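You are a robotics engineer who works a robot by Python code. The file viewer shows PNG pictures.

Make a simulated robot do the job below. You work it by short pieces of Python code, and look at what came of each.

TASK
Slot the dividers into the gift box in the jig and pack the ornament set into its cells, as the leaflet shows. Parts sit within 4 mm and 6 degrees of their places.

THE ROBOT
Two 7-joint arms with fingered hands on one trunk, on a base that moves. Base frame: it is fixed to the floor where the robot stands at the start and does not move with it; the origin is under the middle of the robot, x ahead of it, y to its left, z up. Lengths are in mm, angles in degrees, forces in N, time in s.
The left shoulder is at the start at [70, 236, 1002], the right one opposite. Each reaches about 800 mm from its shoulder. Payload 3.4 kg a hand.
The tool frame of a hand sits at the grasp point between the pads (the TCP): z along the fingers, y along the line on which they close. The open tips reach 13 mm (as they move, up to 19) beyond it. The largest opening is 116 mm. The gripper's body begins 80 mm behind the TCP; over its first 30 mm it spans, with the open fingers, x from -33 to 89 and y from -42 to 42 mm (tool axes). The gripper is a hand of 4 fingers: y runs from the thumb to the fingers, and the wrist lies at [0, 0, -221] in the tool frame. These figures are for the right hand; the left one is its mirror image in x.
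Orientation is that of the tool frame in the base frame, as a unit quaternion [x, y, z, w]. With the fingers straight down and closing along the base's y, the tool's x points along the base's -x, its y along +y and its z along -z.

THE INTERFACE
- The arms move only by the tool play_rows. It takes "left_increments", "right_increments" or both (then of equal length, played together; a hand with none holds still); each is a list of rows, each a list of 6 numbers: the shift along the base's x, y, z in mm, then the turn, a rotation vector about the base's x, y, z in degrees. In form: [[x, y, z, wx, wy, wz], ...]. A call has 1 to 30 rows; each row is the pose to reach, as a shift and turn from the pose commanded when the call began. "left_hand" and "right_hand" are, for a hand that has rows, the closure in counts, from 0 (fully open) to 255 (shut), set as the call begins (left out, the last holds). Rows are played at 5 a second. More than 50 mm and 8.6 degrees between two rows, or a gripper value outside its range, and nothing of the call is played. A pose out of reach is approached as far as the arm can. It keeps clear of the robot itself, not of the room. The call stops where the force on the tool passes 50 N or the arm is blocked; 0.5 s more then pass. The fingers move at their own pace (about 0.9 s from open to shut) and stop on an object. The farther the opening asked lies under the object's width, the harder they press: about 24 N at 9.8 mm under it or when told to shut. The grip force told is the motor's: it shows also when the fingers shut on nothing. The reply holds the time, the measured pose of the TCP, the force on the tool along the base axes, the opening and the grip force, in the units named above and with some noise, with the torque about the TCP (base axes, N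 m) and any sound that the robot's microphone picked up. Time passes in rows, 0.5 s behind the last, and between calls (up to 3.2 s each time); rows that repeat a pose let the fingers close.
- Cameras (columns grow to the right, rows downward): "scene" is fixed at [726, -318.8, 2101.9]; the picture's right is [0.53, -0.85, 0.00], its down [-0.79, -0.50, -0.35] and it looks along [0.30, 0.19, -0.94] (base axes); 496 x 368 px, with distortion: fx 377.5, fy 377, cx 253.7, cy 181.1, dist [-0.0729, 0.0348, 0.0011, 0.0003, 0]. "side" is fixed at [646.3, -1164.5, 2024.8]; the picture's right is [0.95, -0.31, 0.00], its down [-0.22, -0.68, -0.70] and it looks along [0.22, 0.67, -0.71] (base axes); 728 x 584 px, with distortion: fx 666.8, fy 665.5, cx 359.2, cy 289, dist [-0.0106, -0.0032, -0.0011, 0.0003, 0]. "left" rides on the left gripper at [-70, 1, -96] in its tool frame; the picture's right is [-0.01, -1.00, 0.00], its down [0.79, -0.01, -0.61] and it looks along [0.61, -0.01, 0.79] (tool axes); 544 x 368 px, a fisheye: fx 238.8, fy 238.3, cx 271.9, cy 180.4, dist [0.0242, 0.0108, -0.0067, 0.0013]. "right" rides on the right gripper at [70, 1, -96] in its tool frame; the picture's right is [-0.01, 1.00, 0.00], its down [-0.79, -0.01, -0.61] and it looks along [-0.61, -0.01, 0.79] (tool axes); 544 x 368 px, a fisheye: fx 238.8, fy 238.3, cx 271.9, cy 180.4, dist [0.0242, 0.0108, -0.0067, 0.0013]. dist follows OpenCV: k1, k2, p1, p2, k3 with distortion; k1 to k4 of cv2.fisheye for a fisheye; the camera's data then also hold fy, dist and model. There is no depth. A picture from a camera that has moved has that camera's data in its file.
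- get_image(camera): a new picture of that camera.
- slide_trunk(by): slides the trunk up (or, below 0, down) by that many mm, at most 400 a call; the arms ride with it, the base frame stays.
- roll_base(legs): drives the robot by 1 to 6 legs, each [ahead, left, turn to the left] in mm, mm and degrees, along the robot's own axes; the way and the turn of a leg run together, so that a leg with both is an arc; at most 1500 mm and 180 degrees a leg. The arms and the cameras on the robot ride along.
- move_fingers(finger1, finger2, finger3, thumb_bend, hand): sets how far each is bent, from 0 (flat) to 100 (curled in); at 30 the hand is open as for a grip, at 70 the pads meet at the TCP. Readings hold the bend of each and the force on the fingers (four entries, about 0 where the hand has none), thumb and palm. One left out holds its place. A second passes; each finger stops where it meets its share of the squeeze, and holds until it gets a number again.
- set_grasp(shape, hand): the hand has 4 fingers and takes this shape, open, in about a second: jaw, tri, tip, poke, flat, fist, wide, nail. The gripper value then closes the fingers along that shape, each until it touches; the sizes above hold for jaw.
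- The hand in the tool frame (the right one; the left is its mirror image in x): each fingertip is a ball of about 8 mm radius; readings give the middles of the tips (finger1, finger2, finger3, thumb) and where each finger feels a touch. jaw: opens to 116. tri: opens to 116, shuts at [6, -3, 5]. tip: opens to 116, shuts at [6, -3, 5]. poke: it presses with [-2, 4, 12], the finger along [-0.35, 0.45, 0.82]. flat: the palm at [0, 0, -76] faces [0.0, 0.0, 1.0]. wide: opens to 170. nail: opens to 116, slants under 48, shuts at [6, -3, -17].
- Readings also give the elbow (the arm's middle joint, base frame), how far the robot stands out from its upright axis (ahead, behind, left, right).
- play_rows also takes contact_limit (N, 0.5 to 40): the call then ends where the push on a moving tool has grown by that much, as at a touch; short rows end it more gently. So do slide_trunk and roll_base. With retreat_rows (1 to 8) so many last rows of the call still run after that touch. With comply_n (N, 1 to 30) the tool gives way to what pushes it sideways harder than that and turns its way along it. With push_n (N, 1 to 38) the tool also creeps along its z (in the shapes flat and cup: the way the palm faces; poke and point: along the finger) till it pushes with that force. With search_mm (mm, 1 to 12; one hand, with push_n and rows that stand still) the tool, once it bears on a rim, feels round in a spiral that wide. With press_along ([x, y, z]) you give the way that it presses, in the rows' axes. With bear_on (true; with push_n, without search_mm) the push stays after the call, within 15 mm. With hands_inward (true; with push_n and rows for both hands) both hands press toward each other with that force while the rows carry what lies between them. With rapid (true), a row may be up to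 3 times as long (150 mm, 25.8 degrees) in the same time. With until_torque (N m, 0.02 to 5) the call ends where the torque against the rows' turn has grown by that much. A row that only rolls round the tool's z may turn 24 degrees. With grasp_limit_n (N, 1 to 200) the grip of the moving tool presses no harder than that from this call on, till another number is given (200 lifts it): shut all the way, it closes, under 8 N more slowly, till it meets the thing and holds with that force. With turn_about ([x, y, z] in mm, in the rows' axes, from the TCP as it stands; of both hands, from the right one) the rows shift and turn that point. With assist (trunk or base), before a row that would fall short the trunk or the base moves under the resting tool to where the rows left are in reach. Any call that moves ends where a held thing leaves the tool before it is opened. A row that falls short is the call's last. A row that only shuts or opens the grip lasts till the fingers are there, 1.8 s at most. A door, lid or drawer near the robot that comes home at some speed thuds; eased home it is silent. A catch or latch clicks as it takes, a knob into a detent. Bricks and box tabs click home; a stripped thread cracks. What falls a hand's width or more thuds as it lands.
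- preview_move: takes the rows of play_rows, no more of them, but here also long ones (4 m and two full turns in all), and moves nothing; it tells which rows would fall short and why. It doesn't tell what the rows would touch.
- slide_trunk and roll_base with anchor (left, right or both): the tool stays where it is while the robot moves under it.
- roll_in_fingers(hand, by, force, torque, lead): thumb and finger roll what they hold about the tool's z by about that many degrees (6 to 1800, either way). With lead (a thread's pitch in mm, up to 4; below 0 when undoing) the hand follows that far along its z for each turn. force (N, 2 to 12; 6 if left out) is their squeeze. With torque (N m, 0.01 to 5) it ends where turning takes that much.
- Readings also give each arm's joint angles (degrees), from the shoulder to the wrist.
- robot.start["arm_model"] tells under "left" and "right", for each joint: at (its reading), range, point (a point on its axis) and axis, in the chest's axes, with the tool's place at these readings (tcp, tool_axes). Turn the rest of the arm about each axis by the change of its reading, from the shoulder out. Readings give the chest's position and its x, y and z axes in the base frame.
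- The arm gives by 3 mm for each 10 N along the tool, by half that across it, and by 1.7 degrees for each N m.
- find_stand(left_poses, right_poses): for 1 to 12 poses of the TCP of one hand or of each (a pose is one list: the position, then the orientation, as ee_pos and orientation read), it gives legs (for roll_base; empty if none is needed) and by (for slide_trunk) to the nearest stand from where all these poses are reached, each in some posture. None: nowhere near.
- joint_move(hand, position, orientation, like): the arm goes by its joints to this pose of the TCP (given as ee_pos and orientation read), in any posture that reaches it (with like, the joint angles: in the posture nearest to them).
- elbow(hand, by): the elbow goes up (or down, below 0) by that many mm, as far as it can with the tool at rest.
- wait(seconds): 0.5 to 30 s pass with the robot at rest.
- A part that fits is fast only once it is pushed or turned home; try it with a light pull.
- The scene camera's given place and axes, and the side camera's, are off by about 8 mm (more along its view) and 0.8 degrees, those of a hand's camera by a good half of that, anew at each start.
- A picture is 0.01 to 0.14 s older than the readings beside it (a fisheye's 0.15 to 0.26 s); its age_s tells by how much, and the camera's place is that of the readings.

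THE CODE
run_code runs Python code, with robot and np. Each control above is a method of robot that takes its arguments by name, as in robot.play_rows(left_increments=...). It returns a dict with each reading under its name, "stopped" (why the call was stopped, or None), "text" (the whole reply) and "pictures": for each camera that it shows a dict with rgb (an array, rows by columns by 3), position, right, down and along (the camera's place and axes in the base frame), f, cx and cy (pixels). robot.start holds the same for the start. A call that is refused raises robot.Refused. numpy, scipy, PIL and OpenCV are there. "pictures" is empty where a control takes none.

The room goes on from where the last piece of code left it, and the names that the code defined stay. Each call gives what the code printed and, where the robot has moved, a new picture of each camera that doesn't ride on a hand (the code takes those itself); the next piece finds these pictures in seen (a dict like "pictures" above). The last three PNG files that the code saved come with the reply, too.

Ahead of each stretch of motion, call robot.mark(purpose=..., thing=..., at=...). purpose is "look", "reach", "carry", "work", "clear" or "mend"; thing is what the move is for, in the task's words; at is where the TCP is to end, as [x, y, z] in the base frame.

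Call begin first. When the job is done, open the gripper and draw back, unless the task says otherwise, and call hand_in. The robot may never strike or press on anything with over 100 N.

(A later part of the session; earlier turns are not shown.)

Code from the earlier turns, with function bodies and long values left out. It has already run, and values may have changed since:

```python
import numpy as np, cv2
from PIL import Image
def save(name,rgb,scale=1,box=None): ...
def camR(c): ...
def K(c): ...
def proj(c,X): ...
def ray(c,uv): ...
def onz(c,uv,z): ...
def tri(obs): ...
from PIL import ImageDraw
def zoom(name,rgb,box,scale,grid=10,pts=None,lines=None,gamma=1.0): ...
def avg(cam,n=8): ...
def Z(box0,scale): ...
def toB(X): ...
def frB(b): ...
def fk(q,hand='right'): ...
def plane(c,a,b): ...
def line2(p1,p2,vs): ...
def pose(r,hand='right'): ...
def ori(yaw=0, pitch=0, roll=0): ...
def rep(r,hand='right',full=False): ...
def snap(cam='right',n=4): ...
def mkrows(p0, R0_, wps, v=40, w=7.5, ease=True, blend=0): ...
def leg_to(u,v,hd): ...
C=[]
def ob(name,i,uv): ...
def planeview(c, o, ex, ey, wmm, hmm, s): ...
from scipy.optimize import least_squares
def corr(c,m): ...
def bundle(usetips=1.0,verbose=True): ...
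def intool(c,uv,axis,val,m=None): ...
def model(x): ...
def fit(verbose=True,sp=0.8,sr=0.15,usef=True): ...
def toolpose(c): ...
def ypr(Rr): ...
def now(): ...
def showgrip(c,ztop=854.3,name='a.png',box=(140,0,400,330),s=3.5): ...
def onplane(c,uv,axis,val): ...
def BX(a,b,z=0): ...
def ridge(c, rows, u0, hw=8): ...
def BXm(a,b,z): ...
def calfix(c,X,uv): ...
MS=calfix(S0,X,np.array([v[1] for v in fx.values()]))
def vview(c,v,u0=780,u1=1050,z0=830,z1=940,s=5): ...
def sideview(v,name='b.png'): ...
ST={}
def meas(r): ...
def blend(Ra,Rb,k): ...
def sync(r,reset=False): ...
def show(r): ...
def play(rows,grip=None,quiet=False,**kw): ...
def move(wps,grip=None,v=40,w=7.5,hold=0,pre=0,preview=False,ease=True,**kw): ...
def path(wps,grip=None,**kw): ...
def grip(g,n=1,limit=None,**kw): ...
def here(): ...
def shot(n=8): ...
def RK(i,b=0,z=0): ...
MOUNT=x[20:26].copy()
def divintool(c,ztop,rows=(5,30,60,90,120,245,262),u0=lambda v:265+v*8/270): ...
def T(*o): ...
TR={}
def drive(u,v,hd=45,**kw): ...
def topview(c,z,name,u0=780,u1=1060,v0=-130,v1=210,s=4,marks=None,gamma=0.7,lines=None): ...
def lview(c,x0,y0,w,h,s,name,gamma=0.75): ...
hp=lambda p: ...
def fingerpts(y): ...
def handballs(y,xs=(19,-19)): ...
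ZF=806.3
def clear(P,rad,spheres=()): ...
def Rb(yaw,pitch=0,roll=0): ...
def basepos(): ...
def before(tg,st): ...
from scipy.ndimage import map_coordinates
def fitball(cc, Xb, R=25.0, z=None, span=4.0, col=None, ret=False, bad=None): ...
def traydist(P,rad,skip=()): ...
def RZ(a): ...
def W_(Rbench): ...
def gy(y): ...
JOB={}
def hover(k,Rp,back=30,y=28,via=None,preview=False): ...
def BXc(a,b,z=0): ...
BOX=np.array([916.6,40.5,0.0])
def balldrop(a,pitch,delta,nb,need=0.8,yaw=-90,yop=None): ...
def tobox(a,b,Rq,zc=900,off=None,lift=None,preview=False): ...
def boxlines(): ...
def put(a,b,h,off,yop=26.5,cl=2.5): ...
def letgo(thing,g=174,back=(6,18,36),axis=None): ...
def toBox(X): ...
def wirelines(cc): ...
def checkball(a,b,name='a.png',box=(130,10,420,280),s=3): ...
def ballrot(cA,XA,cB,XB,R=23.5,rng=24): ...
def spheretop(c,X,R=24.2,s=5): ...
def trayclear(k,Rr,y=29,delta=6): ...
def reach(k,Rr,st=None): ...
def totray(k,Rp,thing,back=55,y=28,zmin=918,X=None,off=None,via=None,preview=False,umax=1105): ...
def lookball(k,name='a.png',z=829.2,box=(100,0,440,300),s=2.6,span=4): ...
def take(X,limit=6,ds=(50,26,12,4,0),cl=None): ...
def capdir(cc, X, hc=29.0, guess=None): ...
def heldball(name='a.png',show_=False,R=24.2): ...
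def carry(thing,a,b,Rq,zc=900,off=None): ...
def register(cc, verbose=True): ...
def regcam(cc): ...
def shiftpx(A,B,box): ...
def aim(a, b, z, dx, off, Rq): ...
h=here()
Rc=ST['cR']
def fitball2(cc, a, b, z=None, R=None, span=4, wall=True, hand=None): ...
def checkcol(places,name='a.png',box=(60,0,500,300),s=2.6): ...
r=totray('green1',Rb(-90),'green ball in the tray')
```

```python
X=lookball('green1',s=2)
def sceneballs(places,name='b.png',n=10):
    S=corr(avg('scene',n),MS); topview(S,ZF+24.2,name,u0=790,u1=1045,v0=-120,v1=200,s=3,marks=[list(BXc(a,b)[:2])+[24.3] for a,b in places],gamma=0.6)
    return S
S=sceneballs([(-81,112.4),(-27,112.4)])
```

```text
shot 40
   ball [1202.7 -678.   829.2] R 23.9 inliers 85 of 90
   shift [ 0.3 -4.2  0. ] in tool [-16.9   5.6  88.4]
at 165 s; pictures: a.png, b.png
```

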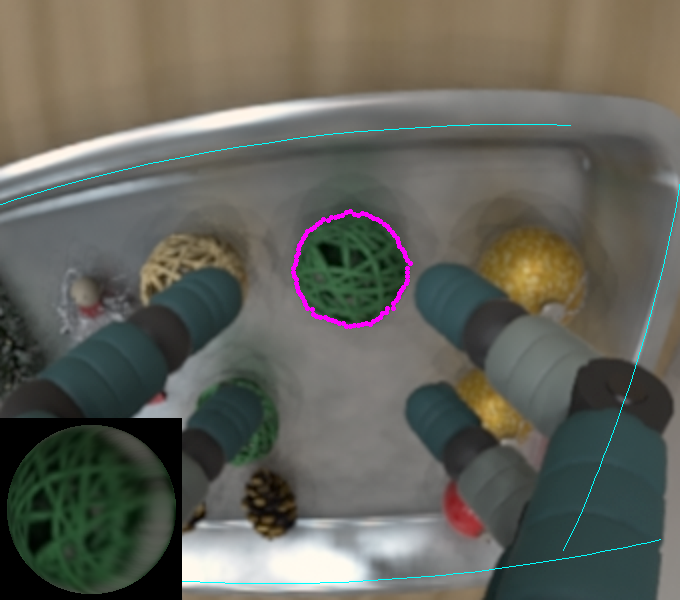

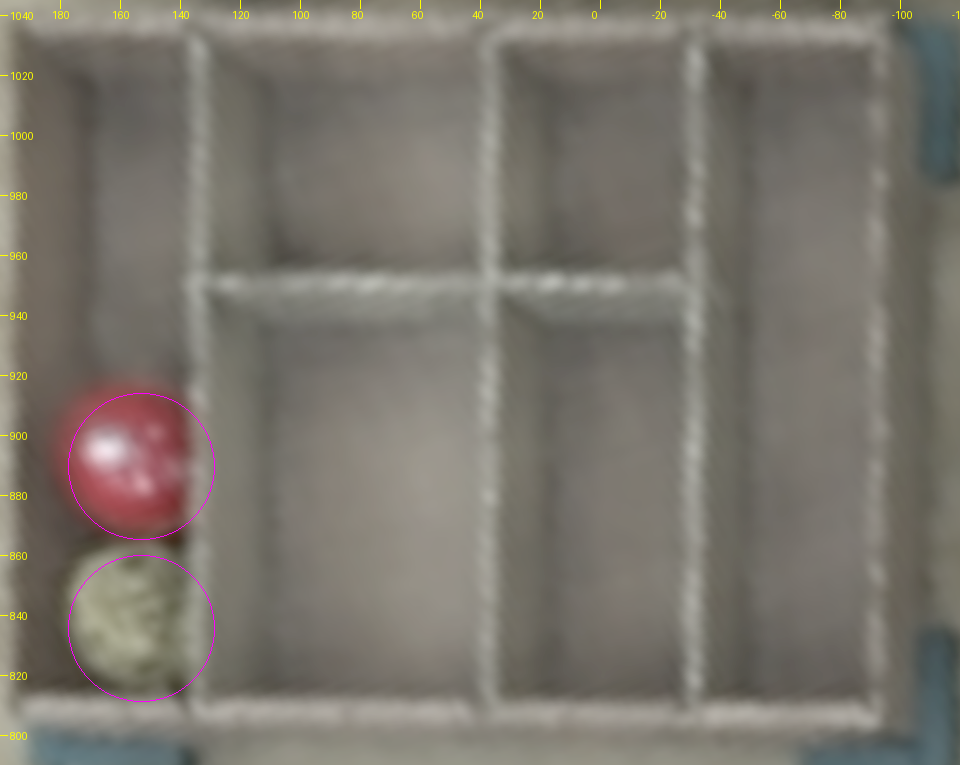

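```python
c2,dx=regcam(corr(C[39],MOUNT))
ims=[]
for (u0,u1) in ((795,835),(925,965),(1005,1045)):
    im=Image.fromarray(planeview(c2,[u1,195,856 if u0!=925 else 853.5],[0,-1,0],[-1,0,0],100,40,8)).point(lambda v:255*(v/255)**0.7); dr=ImageDraw.Draw(im)
    for a in (-112,-108,29,108,112):
        y=(u1-BOX[0]-a)*8
        for x in range(0,800,40): dr.line([(x,y),(x+12,y)],fill=(0,255,255))
    ims.append(np.array(im))
Image.fromarray(np.vstack(ims[::-1])).save('a.png')
topview(c2,ZF+24.2,'b.png',u0=795,u1=935,v0=110,v1=195,s=7,marks=[list(BXc(a,112.4)[:2])+[24.3] for a in (-81,-27)])
```

```text
register: da,db,dyaw,dz [1.53, -2.82, 0.14, 0.24] n 9 17 rms 0.25
at 165 s; pictures: a.png, b.png
```

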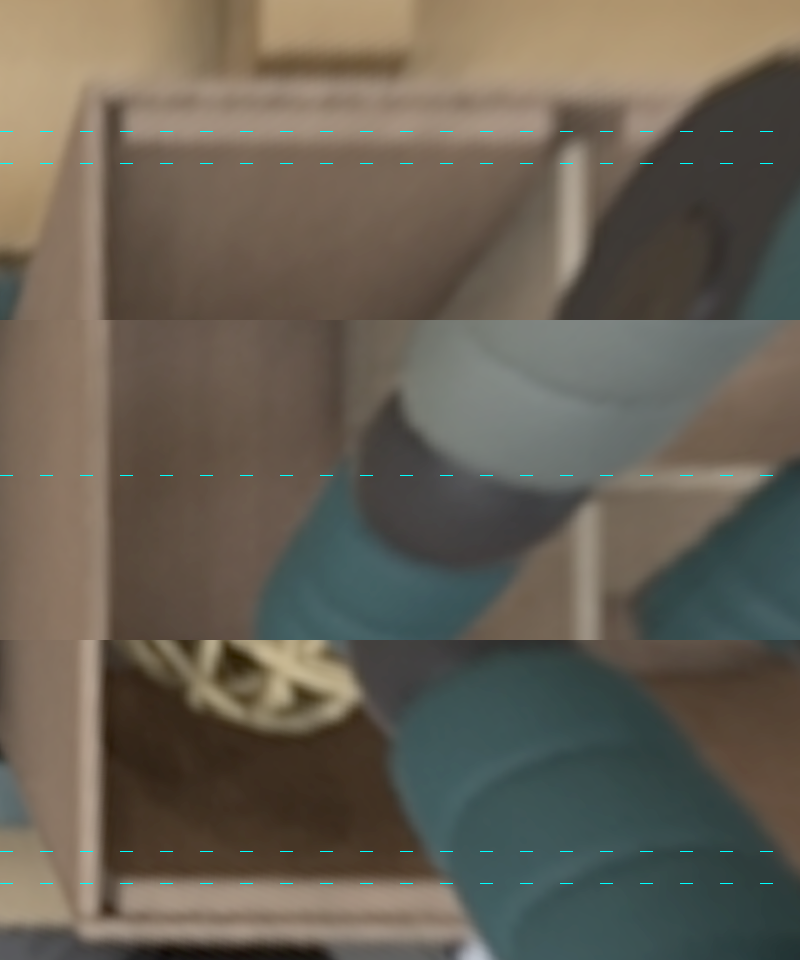

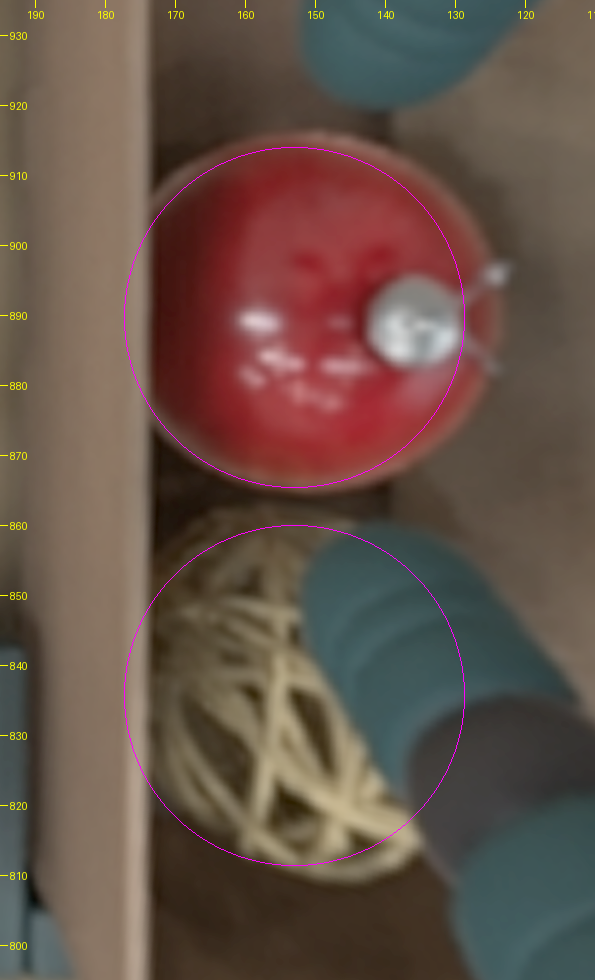

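```python
def register(cc,verbose=True,x0=None):
    g=cc['rgb'].astype(float); cp=toBox(toB(cc['position'])); x=np.zeros(4) if x0 is None else np.array(x0,float)
    segs=[('b',gg,853.5,'r',np.arange(-102,103,4.)) for gg in (81.2,-14.5,-81.2)]+[('a',29.0,853.5,'r',np.arange(-74,75,4.))]
    segs+=[('a',sg*108.0,856,'e',np.array([b for b in np.arange(-134,135,3.) if min(abs(b-81.2),abs(b+14.5),abs(b+81.2))>7])) for sg in (1,-1)]
    def pred(x,kind,val,z,tt):
        return (x[1]+np.radians(x[2])*tt+x[3]*(val-cp[1])/(cp[2]-z)) if kind=='b' else (x[0]-np.radians(x[2])*tt+x[3]*(val-cp[0])/(cp[2]-z))
    for win in (6.0,3.5):
        obs=[]
        for kind,val,z,typ,ts in segs:
            for tt in ts:
                if typ=='r' and ((kind=='b' and abs(tt-29)<7) or (kind=='a' and abs(tt+14.5)<7)): continue
                ds=pred(x,kind,val,z,tt)+np.arange(-win,win+.01,0.25); Pn=np.array([[tt,val+d,z] if kind=='b' else [val+d,tt,z] for d in ds])
                uv=proj(cc,frB(RZ(BOX[2]).apply(Pn)+[BOX[0],BOX[1],0]))
                if uv[:,1].min()<2 or uv[:,1].max()>335 or np.hypot(*(uv-[272,180]).T).max()>262: continue
                if np.linalg.norm(uv[0]-uv[-1])<1.3*win: continue
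                px=np.array([map_coordinates(g[...,k],[uv[:,1],uv[:,0]],order=1) for k in range(3)]).T
                if (px[:,2]>px[:,0]*0.9).any() or (px[:,1]>px[:,0]*1.0).any() or (px[:,0]>px[:,1]*1.9).any(): continue
                pr=px.mean(1); dd=np.gradient(pr)
                if typ=='r':
                    i0,i1=dd.argmax(),dd.argmin(); wd=ds[i1]-ds[i0]
                    if not(1.5<wd<4.3) or min(dd[i0],-dd[i1])<0.8: continue
                    obs.append((kind,val,z,tt,(ds[i0]+ds[i1])/2))
                else:
                    e=dd*np.sign(val); ok=np.where(e>0.6*e.max())[0]
                    if e.max()<1.0: continue
                    i=ok[0] if val>0 else ok[-1]; st=1 if val>0 else -1
                    while 0<i<len(e)-1 and e[i+st]>e[i]: i+=st
                    if 0<i<len(e)-1: obs.append((kind,val,z,tt,ds[i]))
        f=lambda x:np.r_[np.array([pred(x,*o[:4])-o[4] for o in obs])/0.5,x[0]/3,x[1]/3,x[2]/0.25,(x[3]-1)/1.5]
        s=least_squares(f,x,loss='cauchy'); x=s.x
    res=s.fun[:-4]*0.5; keys=sorted({(o[0],o[1]) for o in obs})
    if verbose: print('   register: da,db,dyaw,dz',np.round(x,2).tolist(),{k[0]+str(int(k[1])):(sum(1 for o in obs if o[:2]==k),round(float(np.median([r_ for r_,o in zip(res,obs) if o[:2]==k])),1)) for k in keys})
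    return x
for i in (23,31,34,37,38,39): print(i,end=''); register(corr(C[i],MOUNT))
r=take(X)
r=carry('green ball, left column',27,112.4,Rb(-90))
```

```text
23   register: da,db,dyaw,dz [-1.07, -1.05, -0.03, 1.47] {'a-108': (76, -0.0), 'a29': (21, -0.8), 'b-81': (44, 0.0), 'b-14': (47, -0.1), 'b81': (47, 0.1)}
31   register: da,db,dyaw,dz [1.16, 1.16, 0.1, 1.42] {'a-108': (64, 0.1), 'a29': (7, 0.5), 'a108': (55, -0.1), 'b-14': (7, -0.5), 'b81': (27, 0.0)}
34   register: da,db,dyaw,dz [1.82, -0.62, 0.08, 3.71] {'a-108': (76, -0.0), 'a108': (55, 0.0), 'b-14': (1, 0.5), 'b81': (30, 0.0)}
37   register: da,db,dyaw,dz [1.68, -3.55, 0.2, 1.31] {'a-108': (47, -0.0), 'a29': (18, 0.7), 'a108': (15, -0.2), 'b81': (8, -0.0)}
38   register: da,db,dyaw,dz [1.07, -1.59, 0.15, 1.85] {'a-108': (7, 0.1), 'a29': (13, -0.4), 'a108': (33, 0.3), 'b81': (23, 0.0)}
39   register: da,db,dyaw,dz [0.42, -0.04, 0.12, 3.9] {'a-108': (47, 0.0), 'a29': (18, 0.2), 'a108': (17, 0.0), 'b81': (28, 0.0)}
t 168.1 stop None | est [1204.1 -676.4  842.2] [-90.01, -0.13, -0.09] meas [1204.3 -676.1  842.7] F [ 0.3 -1.1  0.6] M [-0.02, -0.01, -0.01] gap 29.3 grip 4.7 ff [3.5, 2.8, 3.0, 0.0, 2.5, 0.0]
   tips [[19.2, 21.7, 3.9], [-19.4, 18.3, 4.2], [-19.2, -19.2, 3.6], [19.3, -23.3, 3.2]] q [81.0, 74.1, -93.9, 72.3, 91.5, -77.4, 42.8] chest 1148.6 base [ 498.  -625.4] 44.7
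   touch [[15.6, 17.3, 5.9], [-14.0, 14.4, 6.8], [-15.1, -15.5, 7.7], [16.7, -16.8, 5.3]]
t 169.3 stop stopped in row 4 (right hand): the held thing left the tool; the commanded pose is now the measured one | est [1203.3 -674.   867.3] [-90.08, -0.28, 0.0] meas [1203.3 -674.   867.3] F [ 0.2  0.1 -0.4] M [-0.02, 0.03, -0.03] gap 11.9 grip 0.1 ff [0.0, 0.0, 0.0, 0.1, 0.1, 0.1]
   tips [[18.6, 14.2, 4.0], [-19.1, 11.9, 5.1], [-19.0, -11.6, 4.3], [18.9, -14.0, 4.1]] q [82.6, 75.0, -91.1, 73.8, 90.6, -81.6, 43.4] chest 1149.1 base [ 498.  -625.4] 44.7
   >> stopped in row 4 (right hand): the held thing left the tool; the commanded pose is now the measured one
Traceback (most recent call last):
  File "code111", line 37, in <module>
    r=carry('green ball, left column',27,112.4,Rb(-90))
  File "code101", line 6, in carry
    r=tobox(a,b,Rq,zc=zc,off=off,lift=[(h-ax*7,None),(h-ax*28,None)])
  File "code88", line 8, in tobox
    if r['stopped'] or np.linalg.norm(toB(ST['m'])-pre)>6: show(r); raise SystemExit('short')
                                                                    ^^^^^^^^^^^^^^^^^^^^^^^^^
SystemExit: short
at 170 s; pictures: scene, side
```

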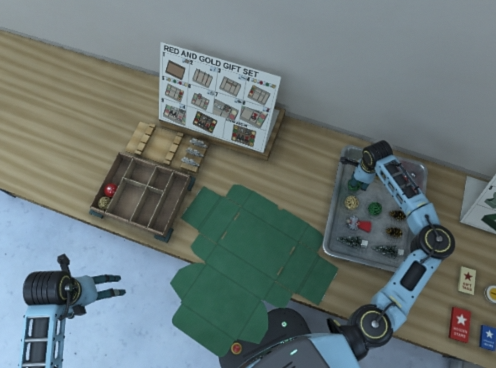

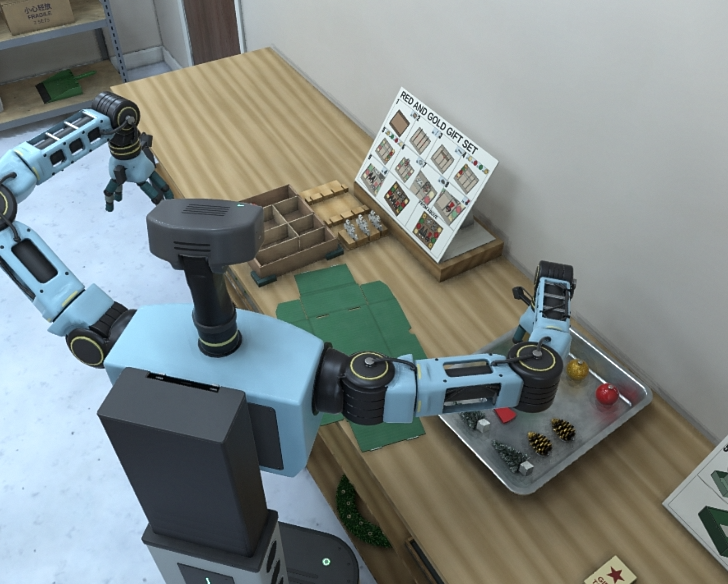

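```python
t=heldball(R=24.4); c=C[-1]; c2,dx=regcam(corr(c,MOUNT))
zoom('a.png',c['rgb'],(40,0,500,320),2.4,grid=0,gamma=0.7,lines=wirelines(c2))
for a in (-78,-26):
    try: fitball2(c2,a,112.4)
    except Exception as e: print(e)
```

```text
shot 41
code75:10: RuntimeWarning: invalid value encountered in arcsin
  th=np.arcsin(rr/D); dirs=np.cos(th)[:,None]*d+np.sin(th)[:,None]*(np.cos(a)*e1+np.sin(a)*e2)
Traceback (most recent call last):
  File "code112", line 2, in <module>
    t=heldball(R=24.4); c=C[-1]; c2,dx=regcam(corr(c,MOUNT))
  File "code100", line 9, in heldball
    X,e=fitball(cc,g,R=R,ret=True); t=c['R'].inv().apply(frB(X)-c['p']); print('   held in tool',t)
        ~~~~~~~^^^^^^^^^^^^^^^^^^^
  File "code75", line 32, in fitball
    s=least_squares(res,[Xb[0],Xb[1],R if z is not None else Xb[2]],loss='cauchy',f_scale=0.4)
  File "code75", line 31, in res
    q=X-cp; return np.linalg.norm(np.cross(rays,q),axis=1)-Rr
                                  ~~~~~~~~^^^^^^^^
ValueError: incompatible dimensions for cross product
(dimension must be 2 or 3)
at 170 s; pictures: none, as the robot has not moved
```

```python
robot.mark(purpose='mend',thing='green ball in the tray',at=frB(TR['green1']+[0,0,8]).tolist())
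r=grip(gy(31),1)
```

```text
t 171.0 stop None | est [1203.2 -674.   867.5] [-90.07, -0.27, 0.0] meas [1203.1 -674.   867.5] F [-0.2 -0.1 -0.3] M [-0.01, 0.03, -0.01] gap 46.1 grip 0.0 ff [0.0, 0.0, 0.0, 0.0, 0.0, 0.0]
   tips [[18.7, 30.4, 5.0], [-18.7, 30.8, 4.7], [-19.1, -31.2, 4.4], [19.3, -30.8, 4.3]] q [82.6, 75.1, -91.1, 73.9, 90.5, -81.5, 43.4] chest 1148.4 base [ 498.  -625.4] 44.7
at 171 s; pictures: scene, side
```

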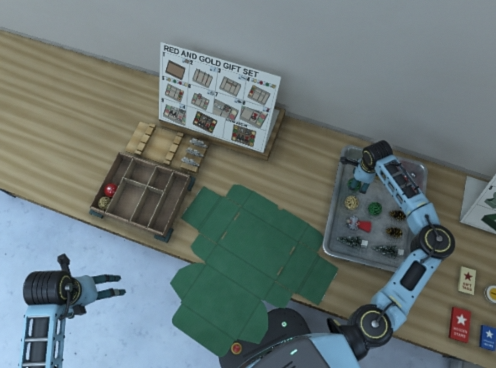

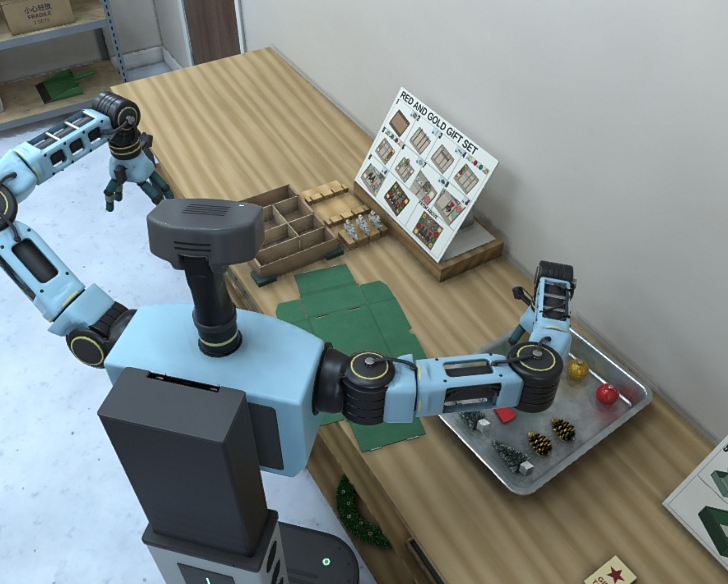

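```python
X=lookball('green1',span=8,box=(60,0,480,300),s=2.4); X2=fitball(corr(C[-1],MOUNT),X,R=24.2)
```

```text
shot 42
   ball [1203.2 -669.9  829.2] R 23.8 inliers 80 of 86
   shift [0.5 8.1 0. ] in tool [ 4.1  0.2 38.3]
   ball [1203.1 -671.   827.2] R 24.2 inliers 81 of 90
at 171 s; pictures: a.png
```

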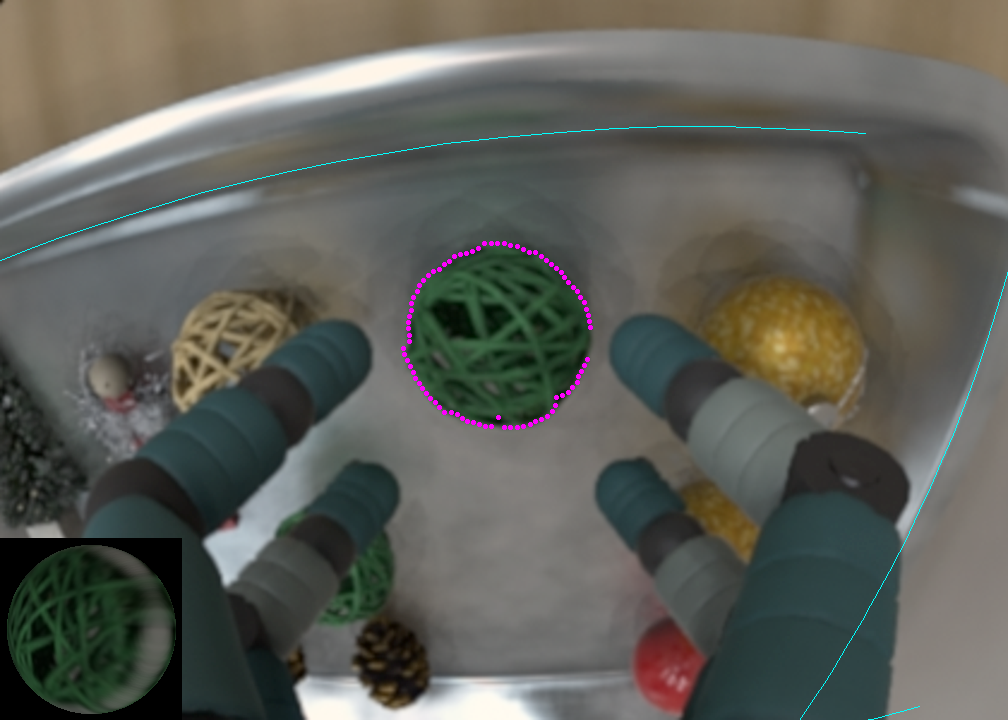

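```python
DELTA=3.0; ZB=4.5+DELTA
def take(X,limit=6,ds=(14,5,0),cl=None,dz=0):
    k=JOB['k']; Rp=JOB['Rp']; TR[k]=np.array(X,float); ax=Rp.apply([0,0,1]); tg=TR[k]-Rp.apply([0,0,ZB])+ax*dz+toB(ST['cp']-ST['p'])
    r=path([(tg-ax*d,W_(Rp)) for d in ds],quiet=True,**({'contact_limit':cl} if cl else {}))
    if r['stopped']: show(r); return r
    r=grip(255,2,limit=limit); T_=np.array(r['right_fingertips']); fr=(T_[0,1]-T_[3,1])/2; re=(T_[1,1]-T_[2,1])/2
    tc=np.array(r.get('right_touch',[[np.nan]*3]*4),float)
    print('   front %.1f rear %.1f  x off %.1f  y off %.1f  touch below tips %.1f'%(fr,re,(fr*fr-re*re)/76,T_[:,1].mean(),tc[:,2].mean()-T_[:,2].mean())); return r
r=take([1203.2,-670.4,828.6],dz=1.0)
```

```text
t 173.5 stop None | est [1202.4 -670.3  835.3] [-89.96, 0.19, 0.09] meas [1202.2 -670.2  835.4] F [0.2 0.5 0.2] M [0.01, 0.02, 0.0] gap 31.4 grip 6.0 ff [5.0, 5.4, 6.0, 0.1, 4.3, 0.0]
   tips [[18.4, 21.8, 4.2], [-19.4, 23.4, 3.5], [-18.8, -25.3, 5.0], [18.7, -23.7, 4.4]] q [78.6, 73.5, -91.9, 72.4, 90.7, -76.5, 43.6] chest 1148.4 base [ 498.  -625.4] 44.7
   front 22.8 rear 24.4  x off -1.0  y off -0.9  touch below tips 1.0
at 174 s; pictures: scene, side
```

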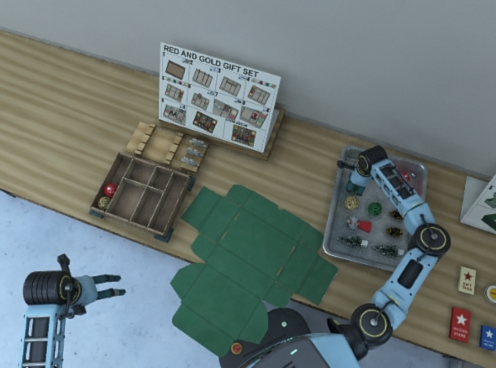

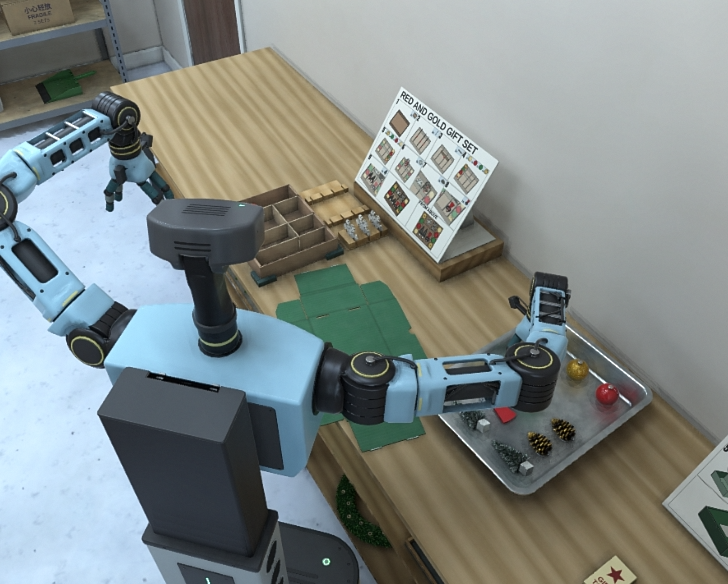

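```python
t=heldball(R=24.0,show_=True)
```

```text
shot 43
   ball [1202.3 -671.3  828.5] R 24.0 inliers 49 of 56
   held in tool [-1.1 -0.2  6.8]
at 174 s; pictures: a.png
```

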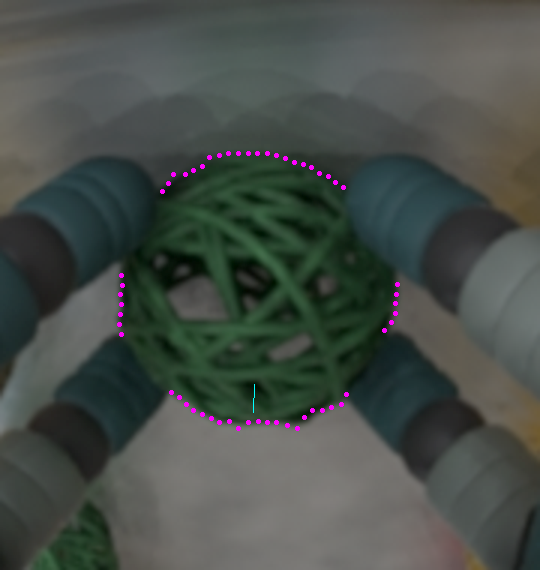

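```python
import inspect
r=carry('green ball, left column',27,112.4,Rb(-90),off=[-1,-0.5,6.8])
print(r['right_opening'] if 'right_opening' in r else r.keys())
```

```text
t 179.9 stop None | est [947.  153.7 907.1] [-89.78, 0.36, 0.0] meas [947.  153.7 907.1] F [0.1 0.9 0.1] M [-0.01, -0.01, -0.03] gap 31.4 grip 6.2 ff [5.2, 5.5, 6.3, 0.0, 5.3, 0.0]
   tips [[18.4, 21.8, 4.2], [-19.4, 23.4, 3.5], [-19.2, -24.6, 3.8], [18.8, -21.8, 3.8]] q [87.7, 43.8, -90.0, 84.7, 88.1, -88.0, 85.6] chest 1148.5 base [403.6 -69.2] 44.8
dict_keys(['stopped', 'text', 'clock', 'left_ee_pos', 'left_orientation', 'left_force', 'left_moment', 'left_finger_gap', 'left_gripper_force', 'left_shape', 'left_bend', 'left_finger forces', 'left_fingertips', 'left_joint angles', 'left_elbow', 'right_ee_pos', 'right_orientation', 'right_force', 'right_moment', 'right_finger_gap', 'right_gripper_force', 'right_shape', 'right_bend', 'right_finger forces', 'right_fingertips', 'right_touch', 'right_joint angles', 'right_elbow', 'trunk travel left (down, up)', 'robot x, y, heading', 'stands out', 'chest position', 'chest axes', 'pictures'])
at 180 s; pictures: scene, side
```

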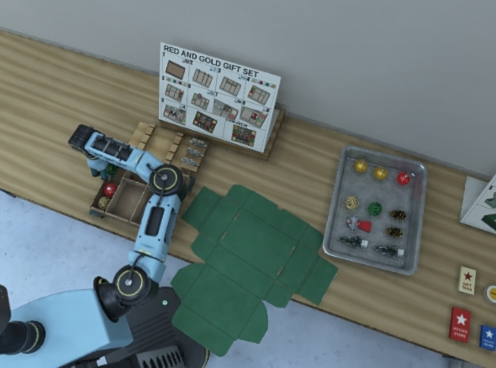

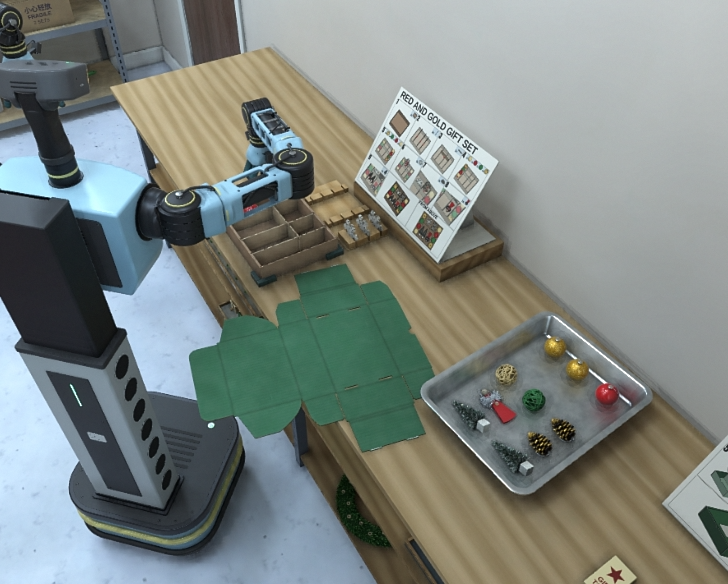

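```python
t=heldball('a.png',True)
c=C[-1]; c2,dx=regcam(corr(c,MOUNT)); print(dx)
zoom('b.png',c['rgb'],(0,0,544,368),2,grid=0,gamma=0.8,lines=wirelines(c2) if 'wirelines' in globals() else None)
```

```text
shot 44
   ball [947.1 152.4 899.8] R 24.2 inliers 48 of 56
   held in tool [-1.3  0.1  7.2]
   register: da,db,dyaw,dz [-0.77, 4.36, -0.12, 1.49] {'a-108': (19, 0.0), 'a29': (23, -0.4), 'a108': (42, 0.0), 'b81': (7, -0.0)}
[-0.8  4.4 -0.1  1.5]
at 180 s; pictures: a.png, b.png
```

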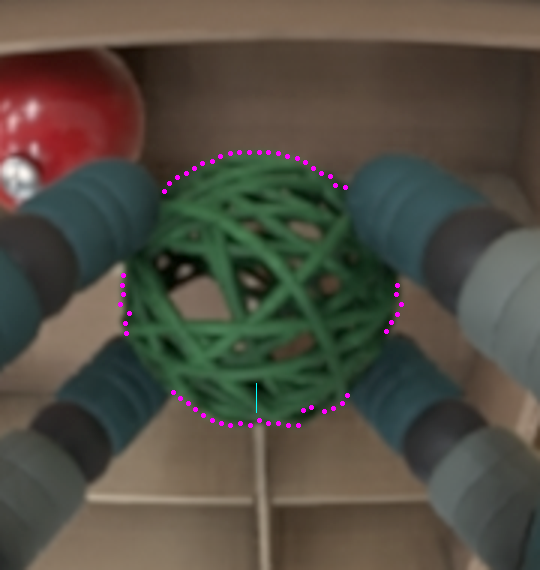

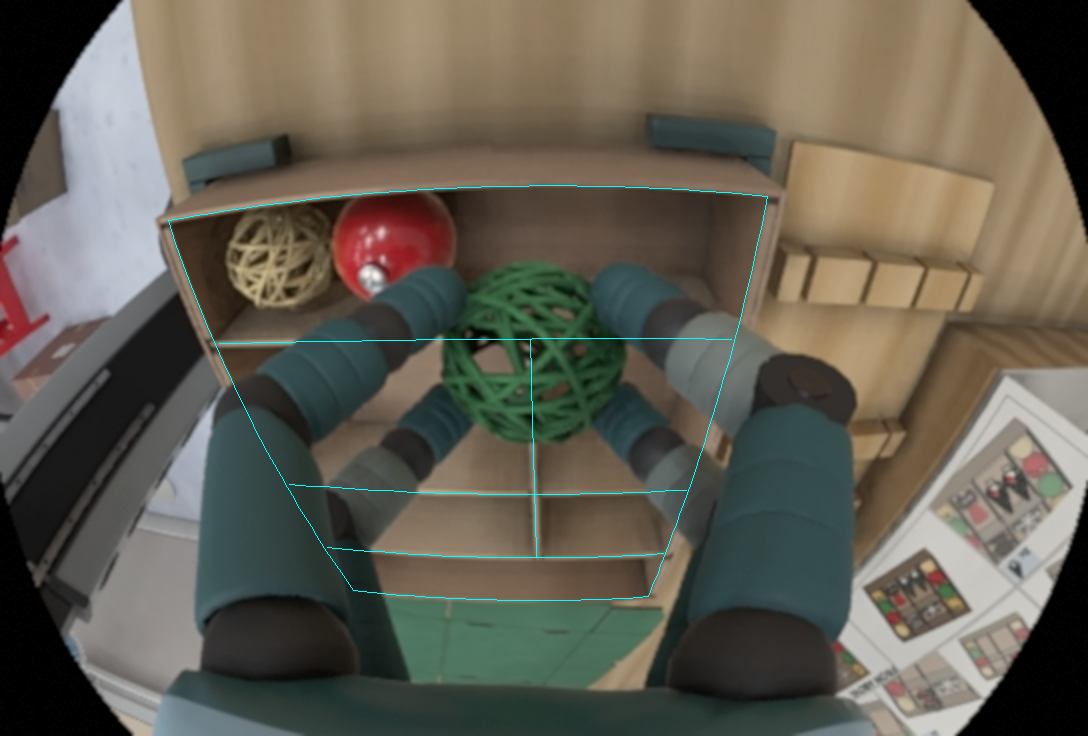

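```python
for a,b in [(-77.5,112),(-25.4,113)]:
    try: print(fitball2(c2,a,b)[0])
    except Exception as e: print(e)
Rq=Rb(-90); off=np.array([-1.3,0.1,7.2])
H=handballs(26.4)
for a in (27,28,28.5):
  for b in (110.6,111.2,111.8):
    tcp=np.array([a,b,ZF+24.2])-Rq.apply(off)
    P=tcp+Rq.apply(H[:,:3])
    print(a,b,'walls %.1f'%clear(P,H[:,3]),'red %.1f'%((np.linalg.norm(P-[-25.4,113,ZF+24.2],axis=1)-24.2-H[:,3]).min()))
```

```text
ball [840.9 151.3 830.5] R 24.1 inliers 35 of 63
   in box [-75.8 110.9] inliers 31 of 51 wanted -77.5 112
[-75.8 110.9]
   ball [892.  151.4 830.5] R 23.6 inliers 45 of 68
   in box [-24.5 110. ] inliers 29 of 47 wanted -25.4 113
[-24.5 110. ]
27 110.6 walls 1.1 red -2.3
27 111.2 walls 0.6 red -1.9
27 111.8 walls -0.0 red -1.7
28 110.6 walls 1.1 red -1.6
28 111.2 walls 0.6 red -1.2
28 111.8 walls -0.0 red -1.0
28.5 110.6 walls 1.1 red -1.2
28.5 111.2 walls 0.6 red -0.8
28.5 111.8 walls -0.0 red -0.6
at 180 s; pictures: none, as the robot has not moved
```

```python
for pit in (0,-4,-7,-10):
  Rq=Rb(-90,pit)
  for h in (0,2,4):
    tcp=np.array([27.8,110.6,ZF+24.2+h])-Rq.apply(off)
    P=tcp+Rq.apply(H[:,:3])
    print(pit,h,'walls %.1f'%clear(P,H[:,3]),'red %.1f'%((np.linalg.norm(P-[-25,111.5,ZF+24.2],axis=1)-24.2-H[:,3]).min()))
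zoom('a.png',C[-1]['rgb'],(105,85,245,175),7,grid=0,gamma=0.8,lines=[proj(c2,frB([BXc(-24.5,110,ZF+24.2+z) for z in (24,32)])),proj(c2,frB([BXc(-25.4,113,ZF+24.2+z) for z in (24,32)]))])
```

```text
0 0 walls 1.1 red -1.6
0 2 walls 1.3 red -0.8
0 4 walls 1.5 red -0.0
-4 0 walls 0.8 red -0.2
-4 2 walls 1.0 red 0.4
-4 4 walls 1.2 red 1.1
-7 0 walls 0.6 red 0.6
-7 2 walls 0.8 red 1.2
-7 4 walls 1.0 red 1.8
-10 0 walls -0.6 red 1.4
-10 2 walls 0.1 red 1.9
-10 4 walls 0.8 red 2.5
at 180 s; pictures: a.png
```

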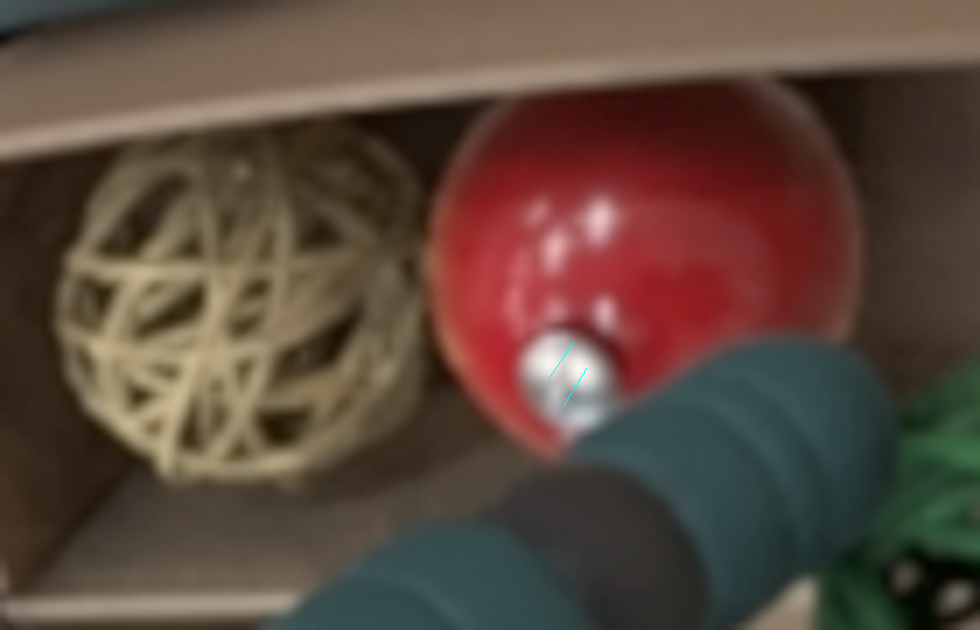

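```python
Rq=Rb(-90,-5); JOB['Rq']=Rq
tg=aim(27.6,110.7,ZF+24.2+1.0,dx,off,Rq); print(tg, here())
r=path([(tg+[0,0,52],W_(Rb(-90,-2.5)))]+[(tg+[0,0,z],W_(Rq)) for z in (34,22,13,7,3,0)],contact_limit=2.5)
```

```text
[944.2 156.8 839.4] [947.  153.7 907.1]
t 182.5 stop stopped in row 4 (right hand): the force on the tool changed by as much as was asked; the commanded pose now lies on the row's line, as far along as the tool got | est [945.9 156.2 867.5] [-89.93, -4.98, 0.22] meas [945.9 156.2 867.5] F [-0.1  0.2 -0.3] M [-0.03, -0.02, 0.01] gap 31.3 grip 6.3 ff [5.3, 5.6, 6.3, 0.0, 5.2, 0.1]
   tips [[18.4, 21.8, 4.2], [-19.4, 23.4, 3.5], [-19.2, -24.6, 3.8], [18.8, -21.8, 3.8]] q [82.5, 41.1, -89.3, 77.7, 90.2, -85.1, 81.0] chest 1148.6 base [405.  -67.2] 45.1
   >> stopped in row 4 (right hand): the force on the tool changed by as much as was asked; the commanded pose now lies on the row's line, as far along as the tool got
at 183 s; pictures: scene, side
```

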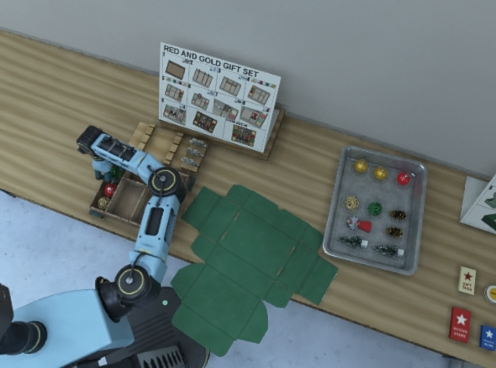

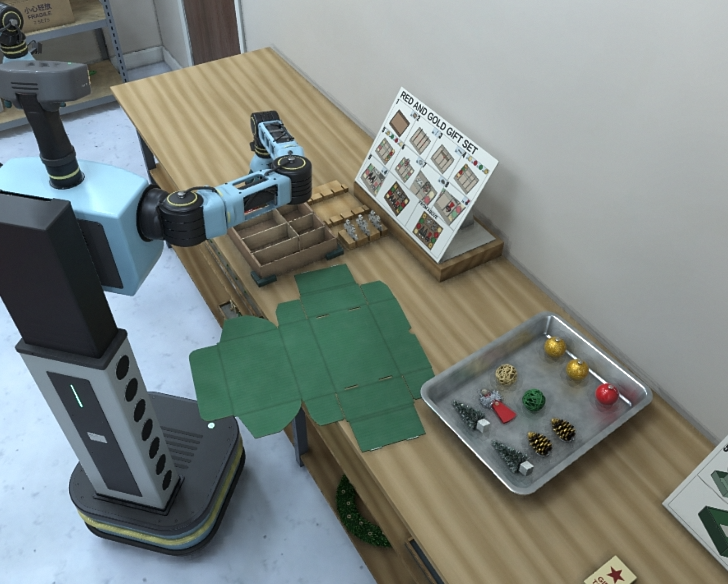

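```python
t=heldball('a.png',True)
c=C[-1]; c2,dx=regcam(corr(c,MOUNT)); print(dx)
zoom('b.png',c['rgb'],(0,0,544,368),2,grid=0,gamma=0.8,lines=wirelines(c2))
print('aim',aim(27.6,110.7,ZF+24.2+1.0,dx,off,Rq),tg)
```

```text
shot 45
   ball [944.9 154.7 860.2] R 24.2 inliers 41 of 56
   held in tool [-1.5 -0.4  7.4]
   register: da,db,dyaw,dz [0.68, 0.64, -0.06, 1.35] {'a-108': (16, -0.1), 'a29': (34, 0.3), 'a108': (8, -0.4), 'b81': (6, -0.0)}
[ 0.7  0.6 -0.1  1.3]
aim [945.5 153.1 839.4] [944.2 156.8 839.4]
at 183 s; pictures: a.png, b.png
```

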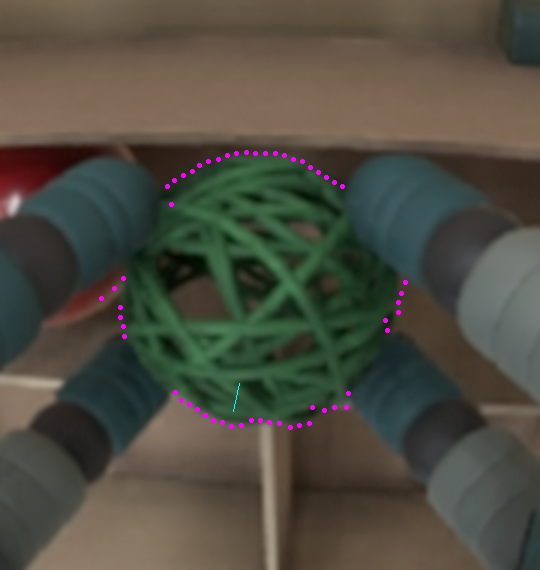

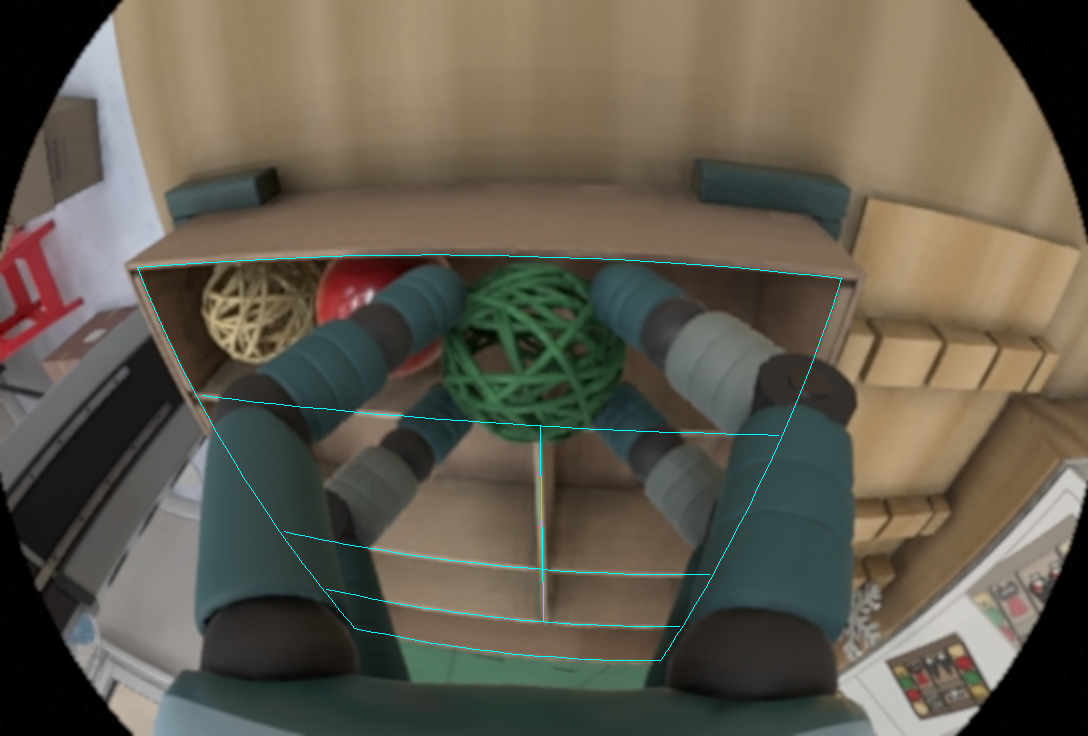

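```python
off=np.array([-1.4,-0.2,7.3])
tg=aim(27.4,110.6,ZF+24.2+1.0,dx,off,Rq); print(tg, here())
r=path([(tg+[0,0,z],W_(Rq)) for z in (26,20,12,6,2,0)],contact_limit=2.5)
```

```text
[945.6 153.1 839.4] [945.9 156.2 867.5]
t 184.7 stop None | est [944.5 152.2 839.7] [-89.93, -4.97, 0.12] meas [944.1 151.9 839.7] F [ 0.2 -1.1 -0.7] M [-0.02, -0.01, -0.02] gap 31.3 grip 5.4 ff [5.2, 5.7, 6.3, 0.0, 5.3, 0.0]
   tips [[18.4, 21.8, 4.2], [-19.4, 23.4, 3.5], [-19.2, -24.6, 3.8], [18.8, -21.8, 3.8]] q [79.5, 41.3, -89.8, 77.5, 88.6, -82.2, 80.7] chest 1148.7 base [405.  -67.2] 45.1
at 185 s; pictures: scene, side
```

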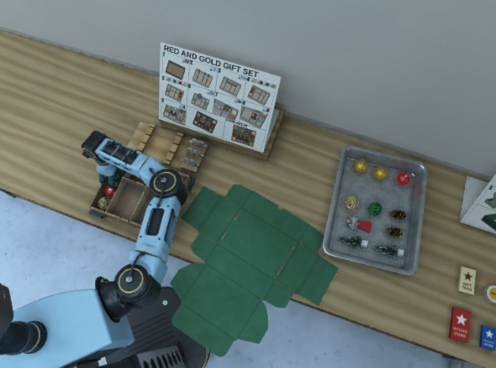

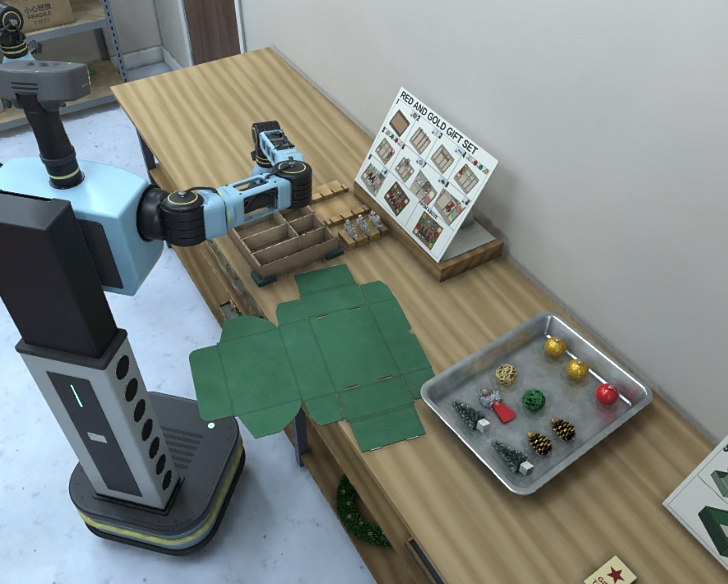

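```python
t=heldball('a.png',True)
c=C[-1]; c2,dx=regcam(corr(c,MOUNT)); print(dx)
zoom('b.png',c['rgb'],(0,0,544,368),2,grid=0,gamma=0.8,lines=wirelines(c2))
X=toB(c['p']+c['R'].apply(t)); print('ball in box',toBox(X-[dx[0],dx[1],0]))
```

```text
shot 46
   ball [944.3 153.  834.5] R 24.2 inliers 30 of 43
   held in tool [0.8 0.3 5.2]
   register: da,db,dyaw,dz [-0.07, -2.36, 0.04, 0.7] {'a-108': (23, 0.0), 'a29': (35, 0.0), 'a108': (7, -2.0), 'b81': (18, -0.0)}
[-0.1 -2.4  0.   0.7]
ball in box [ 27.7 114.8 834.5]
at 185 s; pictures: a.png, b.png
```

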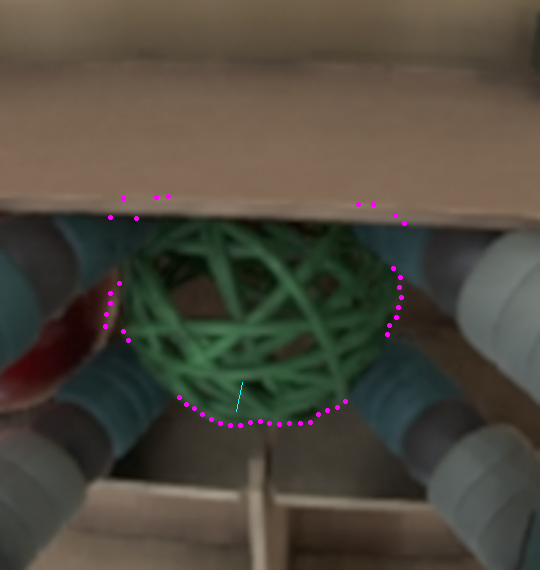

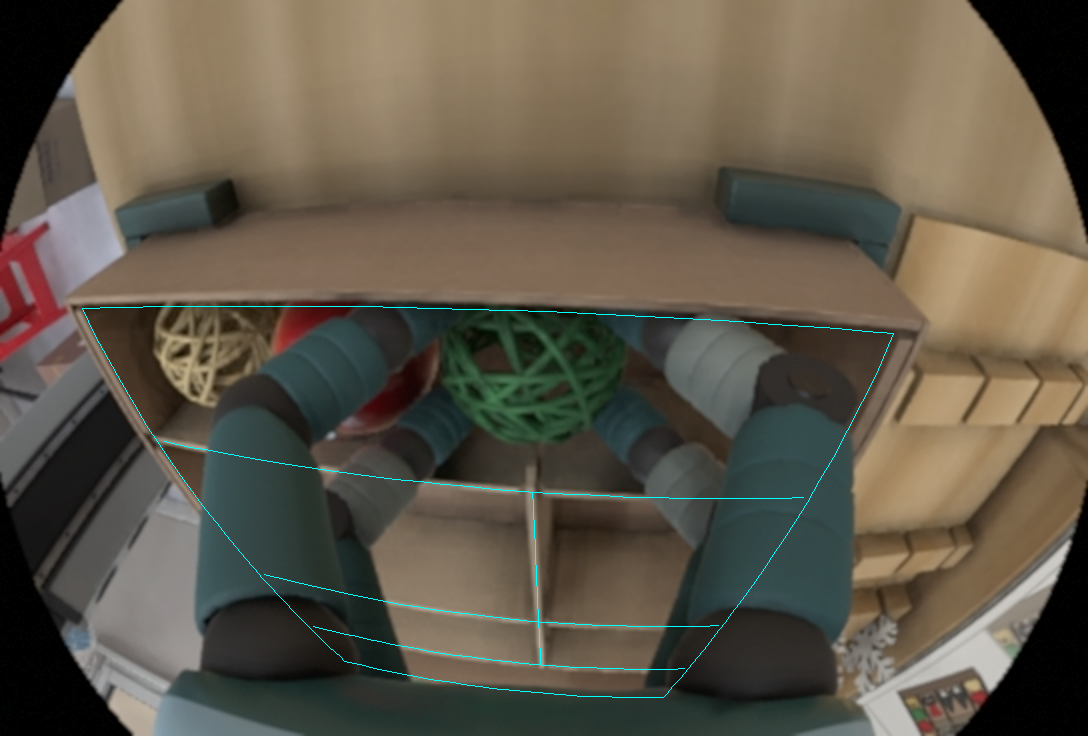

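```python
h=here()+[0,-0.7,-0.4]; ax=Rq.apply([0,0,1])+[0,0,-1]; ax/=np.linalg.norm(ax)
robot.mark(purpose='clear',thing='green ball, left column',at=frB(h-ax*50).tolist())
r=path([(h,ST['cR'])]*3+[(h-ax*d,ST['cR']) for d in (6,18,36,52)],grip=174)
Rq=Rb(-90)
robot.mark(purpose='mend',thing='straw ball, left column',at=frB(BXc(-81,111.6,860)).tolist())
r=move([(BXc(-30,111.6,898),W_(Rq)),(BXc(-76.5,111.0,884),W_(Rq))],grip=gy(11))
```

```text
t 187.2 stop None | est [946.2 150.  890. ] [-89.92, -5.16, -0.19] meas [945.8 149.2 889.5] F [-0.1 -0.2 -0.8] M [-0.01, 0.01, 0.0] gap 37.3 grip 0.1 ff [0.1, 0.0, 0.0, 0.1, 0.0, 0.0]
   tips [[18.7, 26.4, 3.8], [-18.3, 26.2, 4.6], [-19.0, -25.1, 4.1], [18.4, -25.5, 4.1]] q [83.6, 42.5, -87.0, 79.2, 90.6, -88.7, 81.3] chest 1148.7 base [405.  -67.2] 45.1
t 188.7 stop None | est [840.6 151.5 883.4] [-90.0, -0.11, 0.06] meas [840.8 151.5 883.1] F [-0.3  0.2  0.1] M [-0.02, 0.04, -0.01] gap 5.3 grip 0.0 ff [0.0, 0.1, 0.0, 0.0, 0.1, 0.0]
   tips [[19.2, 8.8, 3.8], [-18.6, 8.9, 3.3], [-19.8, -10.0, 4.2], [19.6, -10.5, 3.6]] q [83.6, 43.0, -89.8, 103.5, 84.5, -86.8, 105.3] chest 1149.1 base [405.  -67.2] 45.1
at 189 s; pictures: scene, side
```

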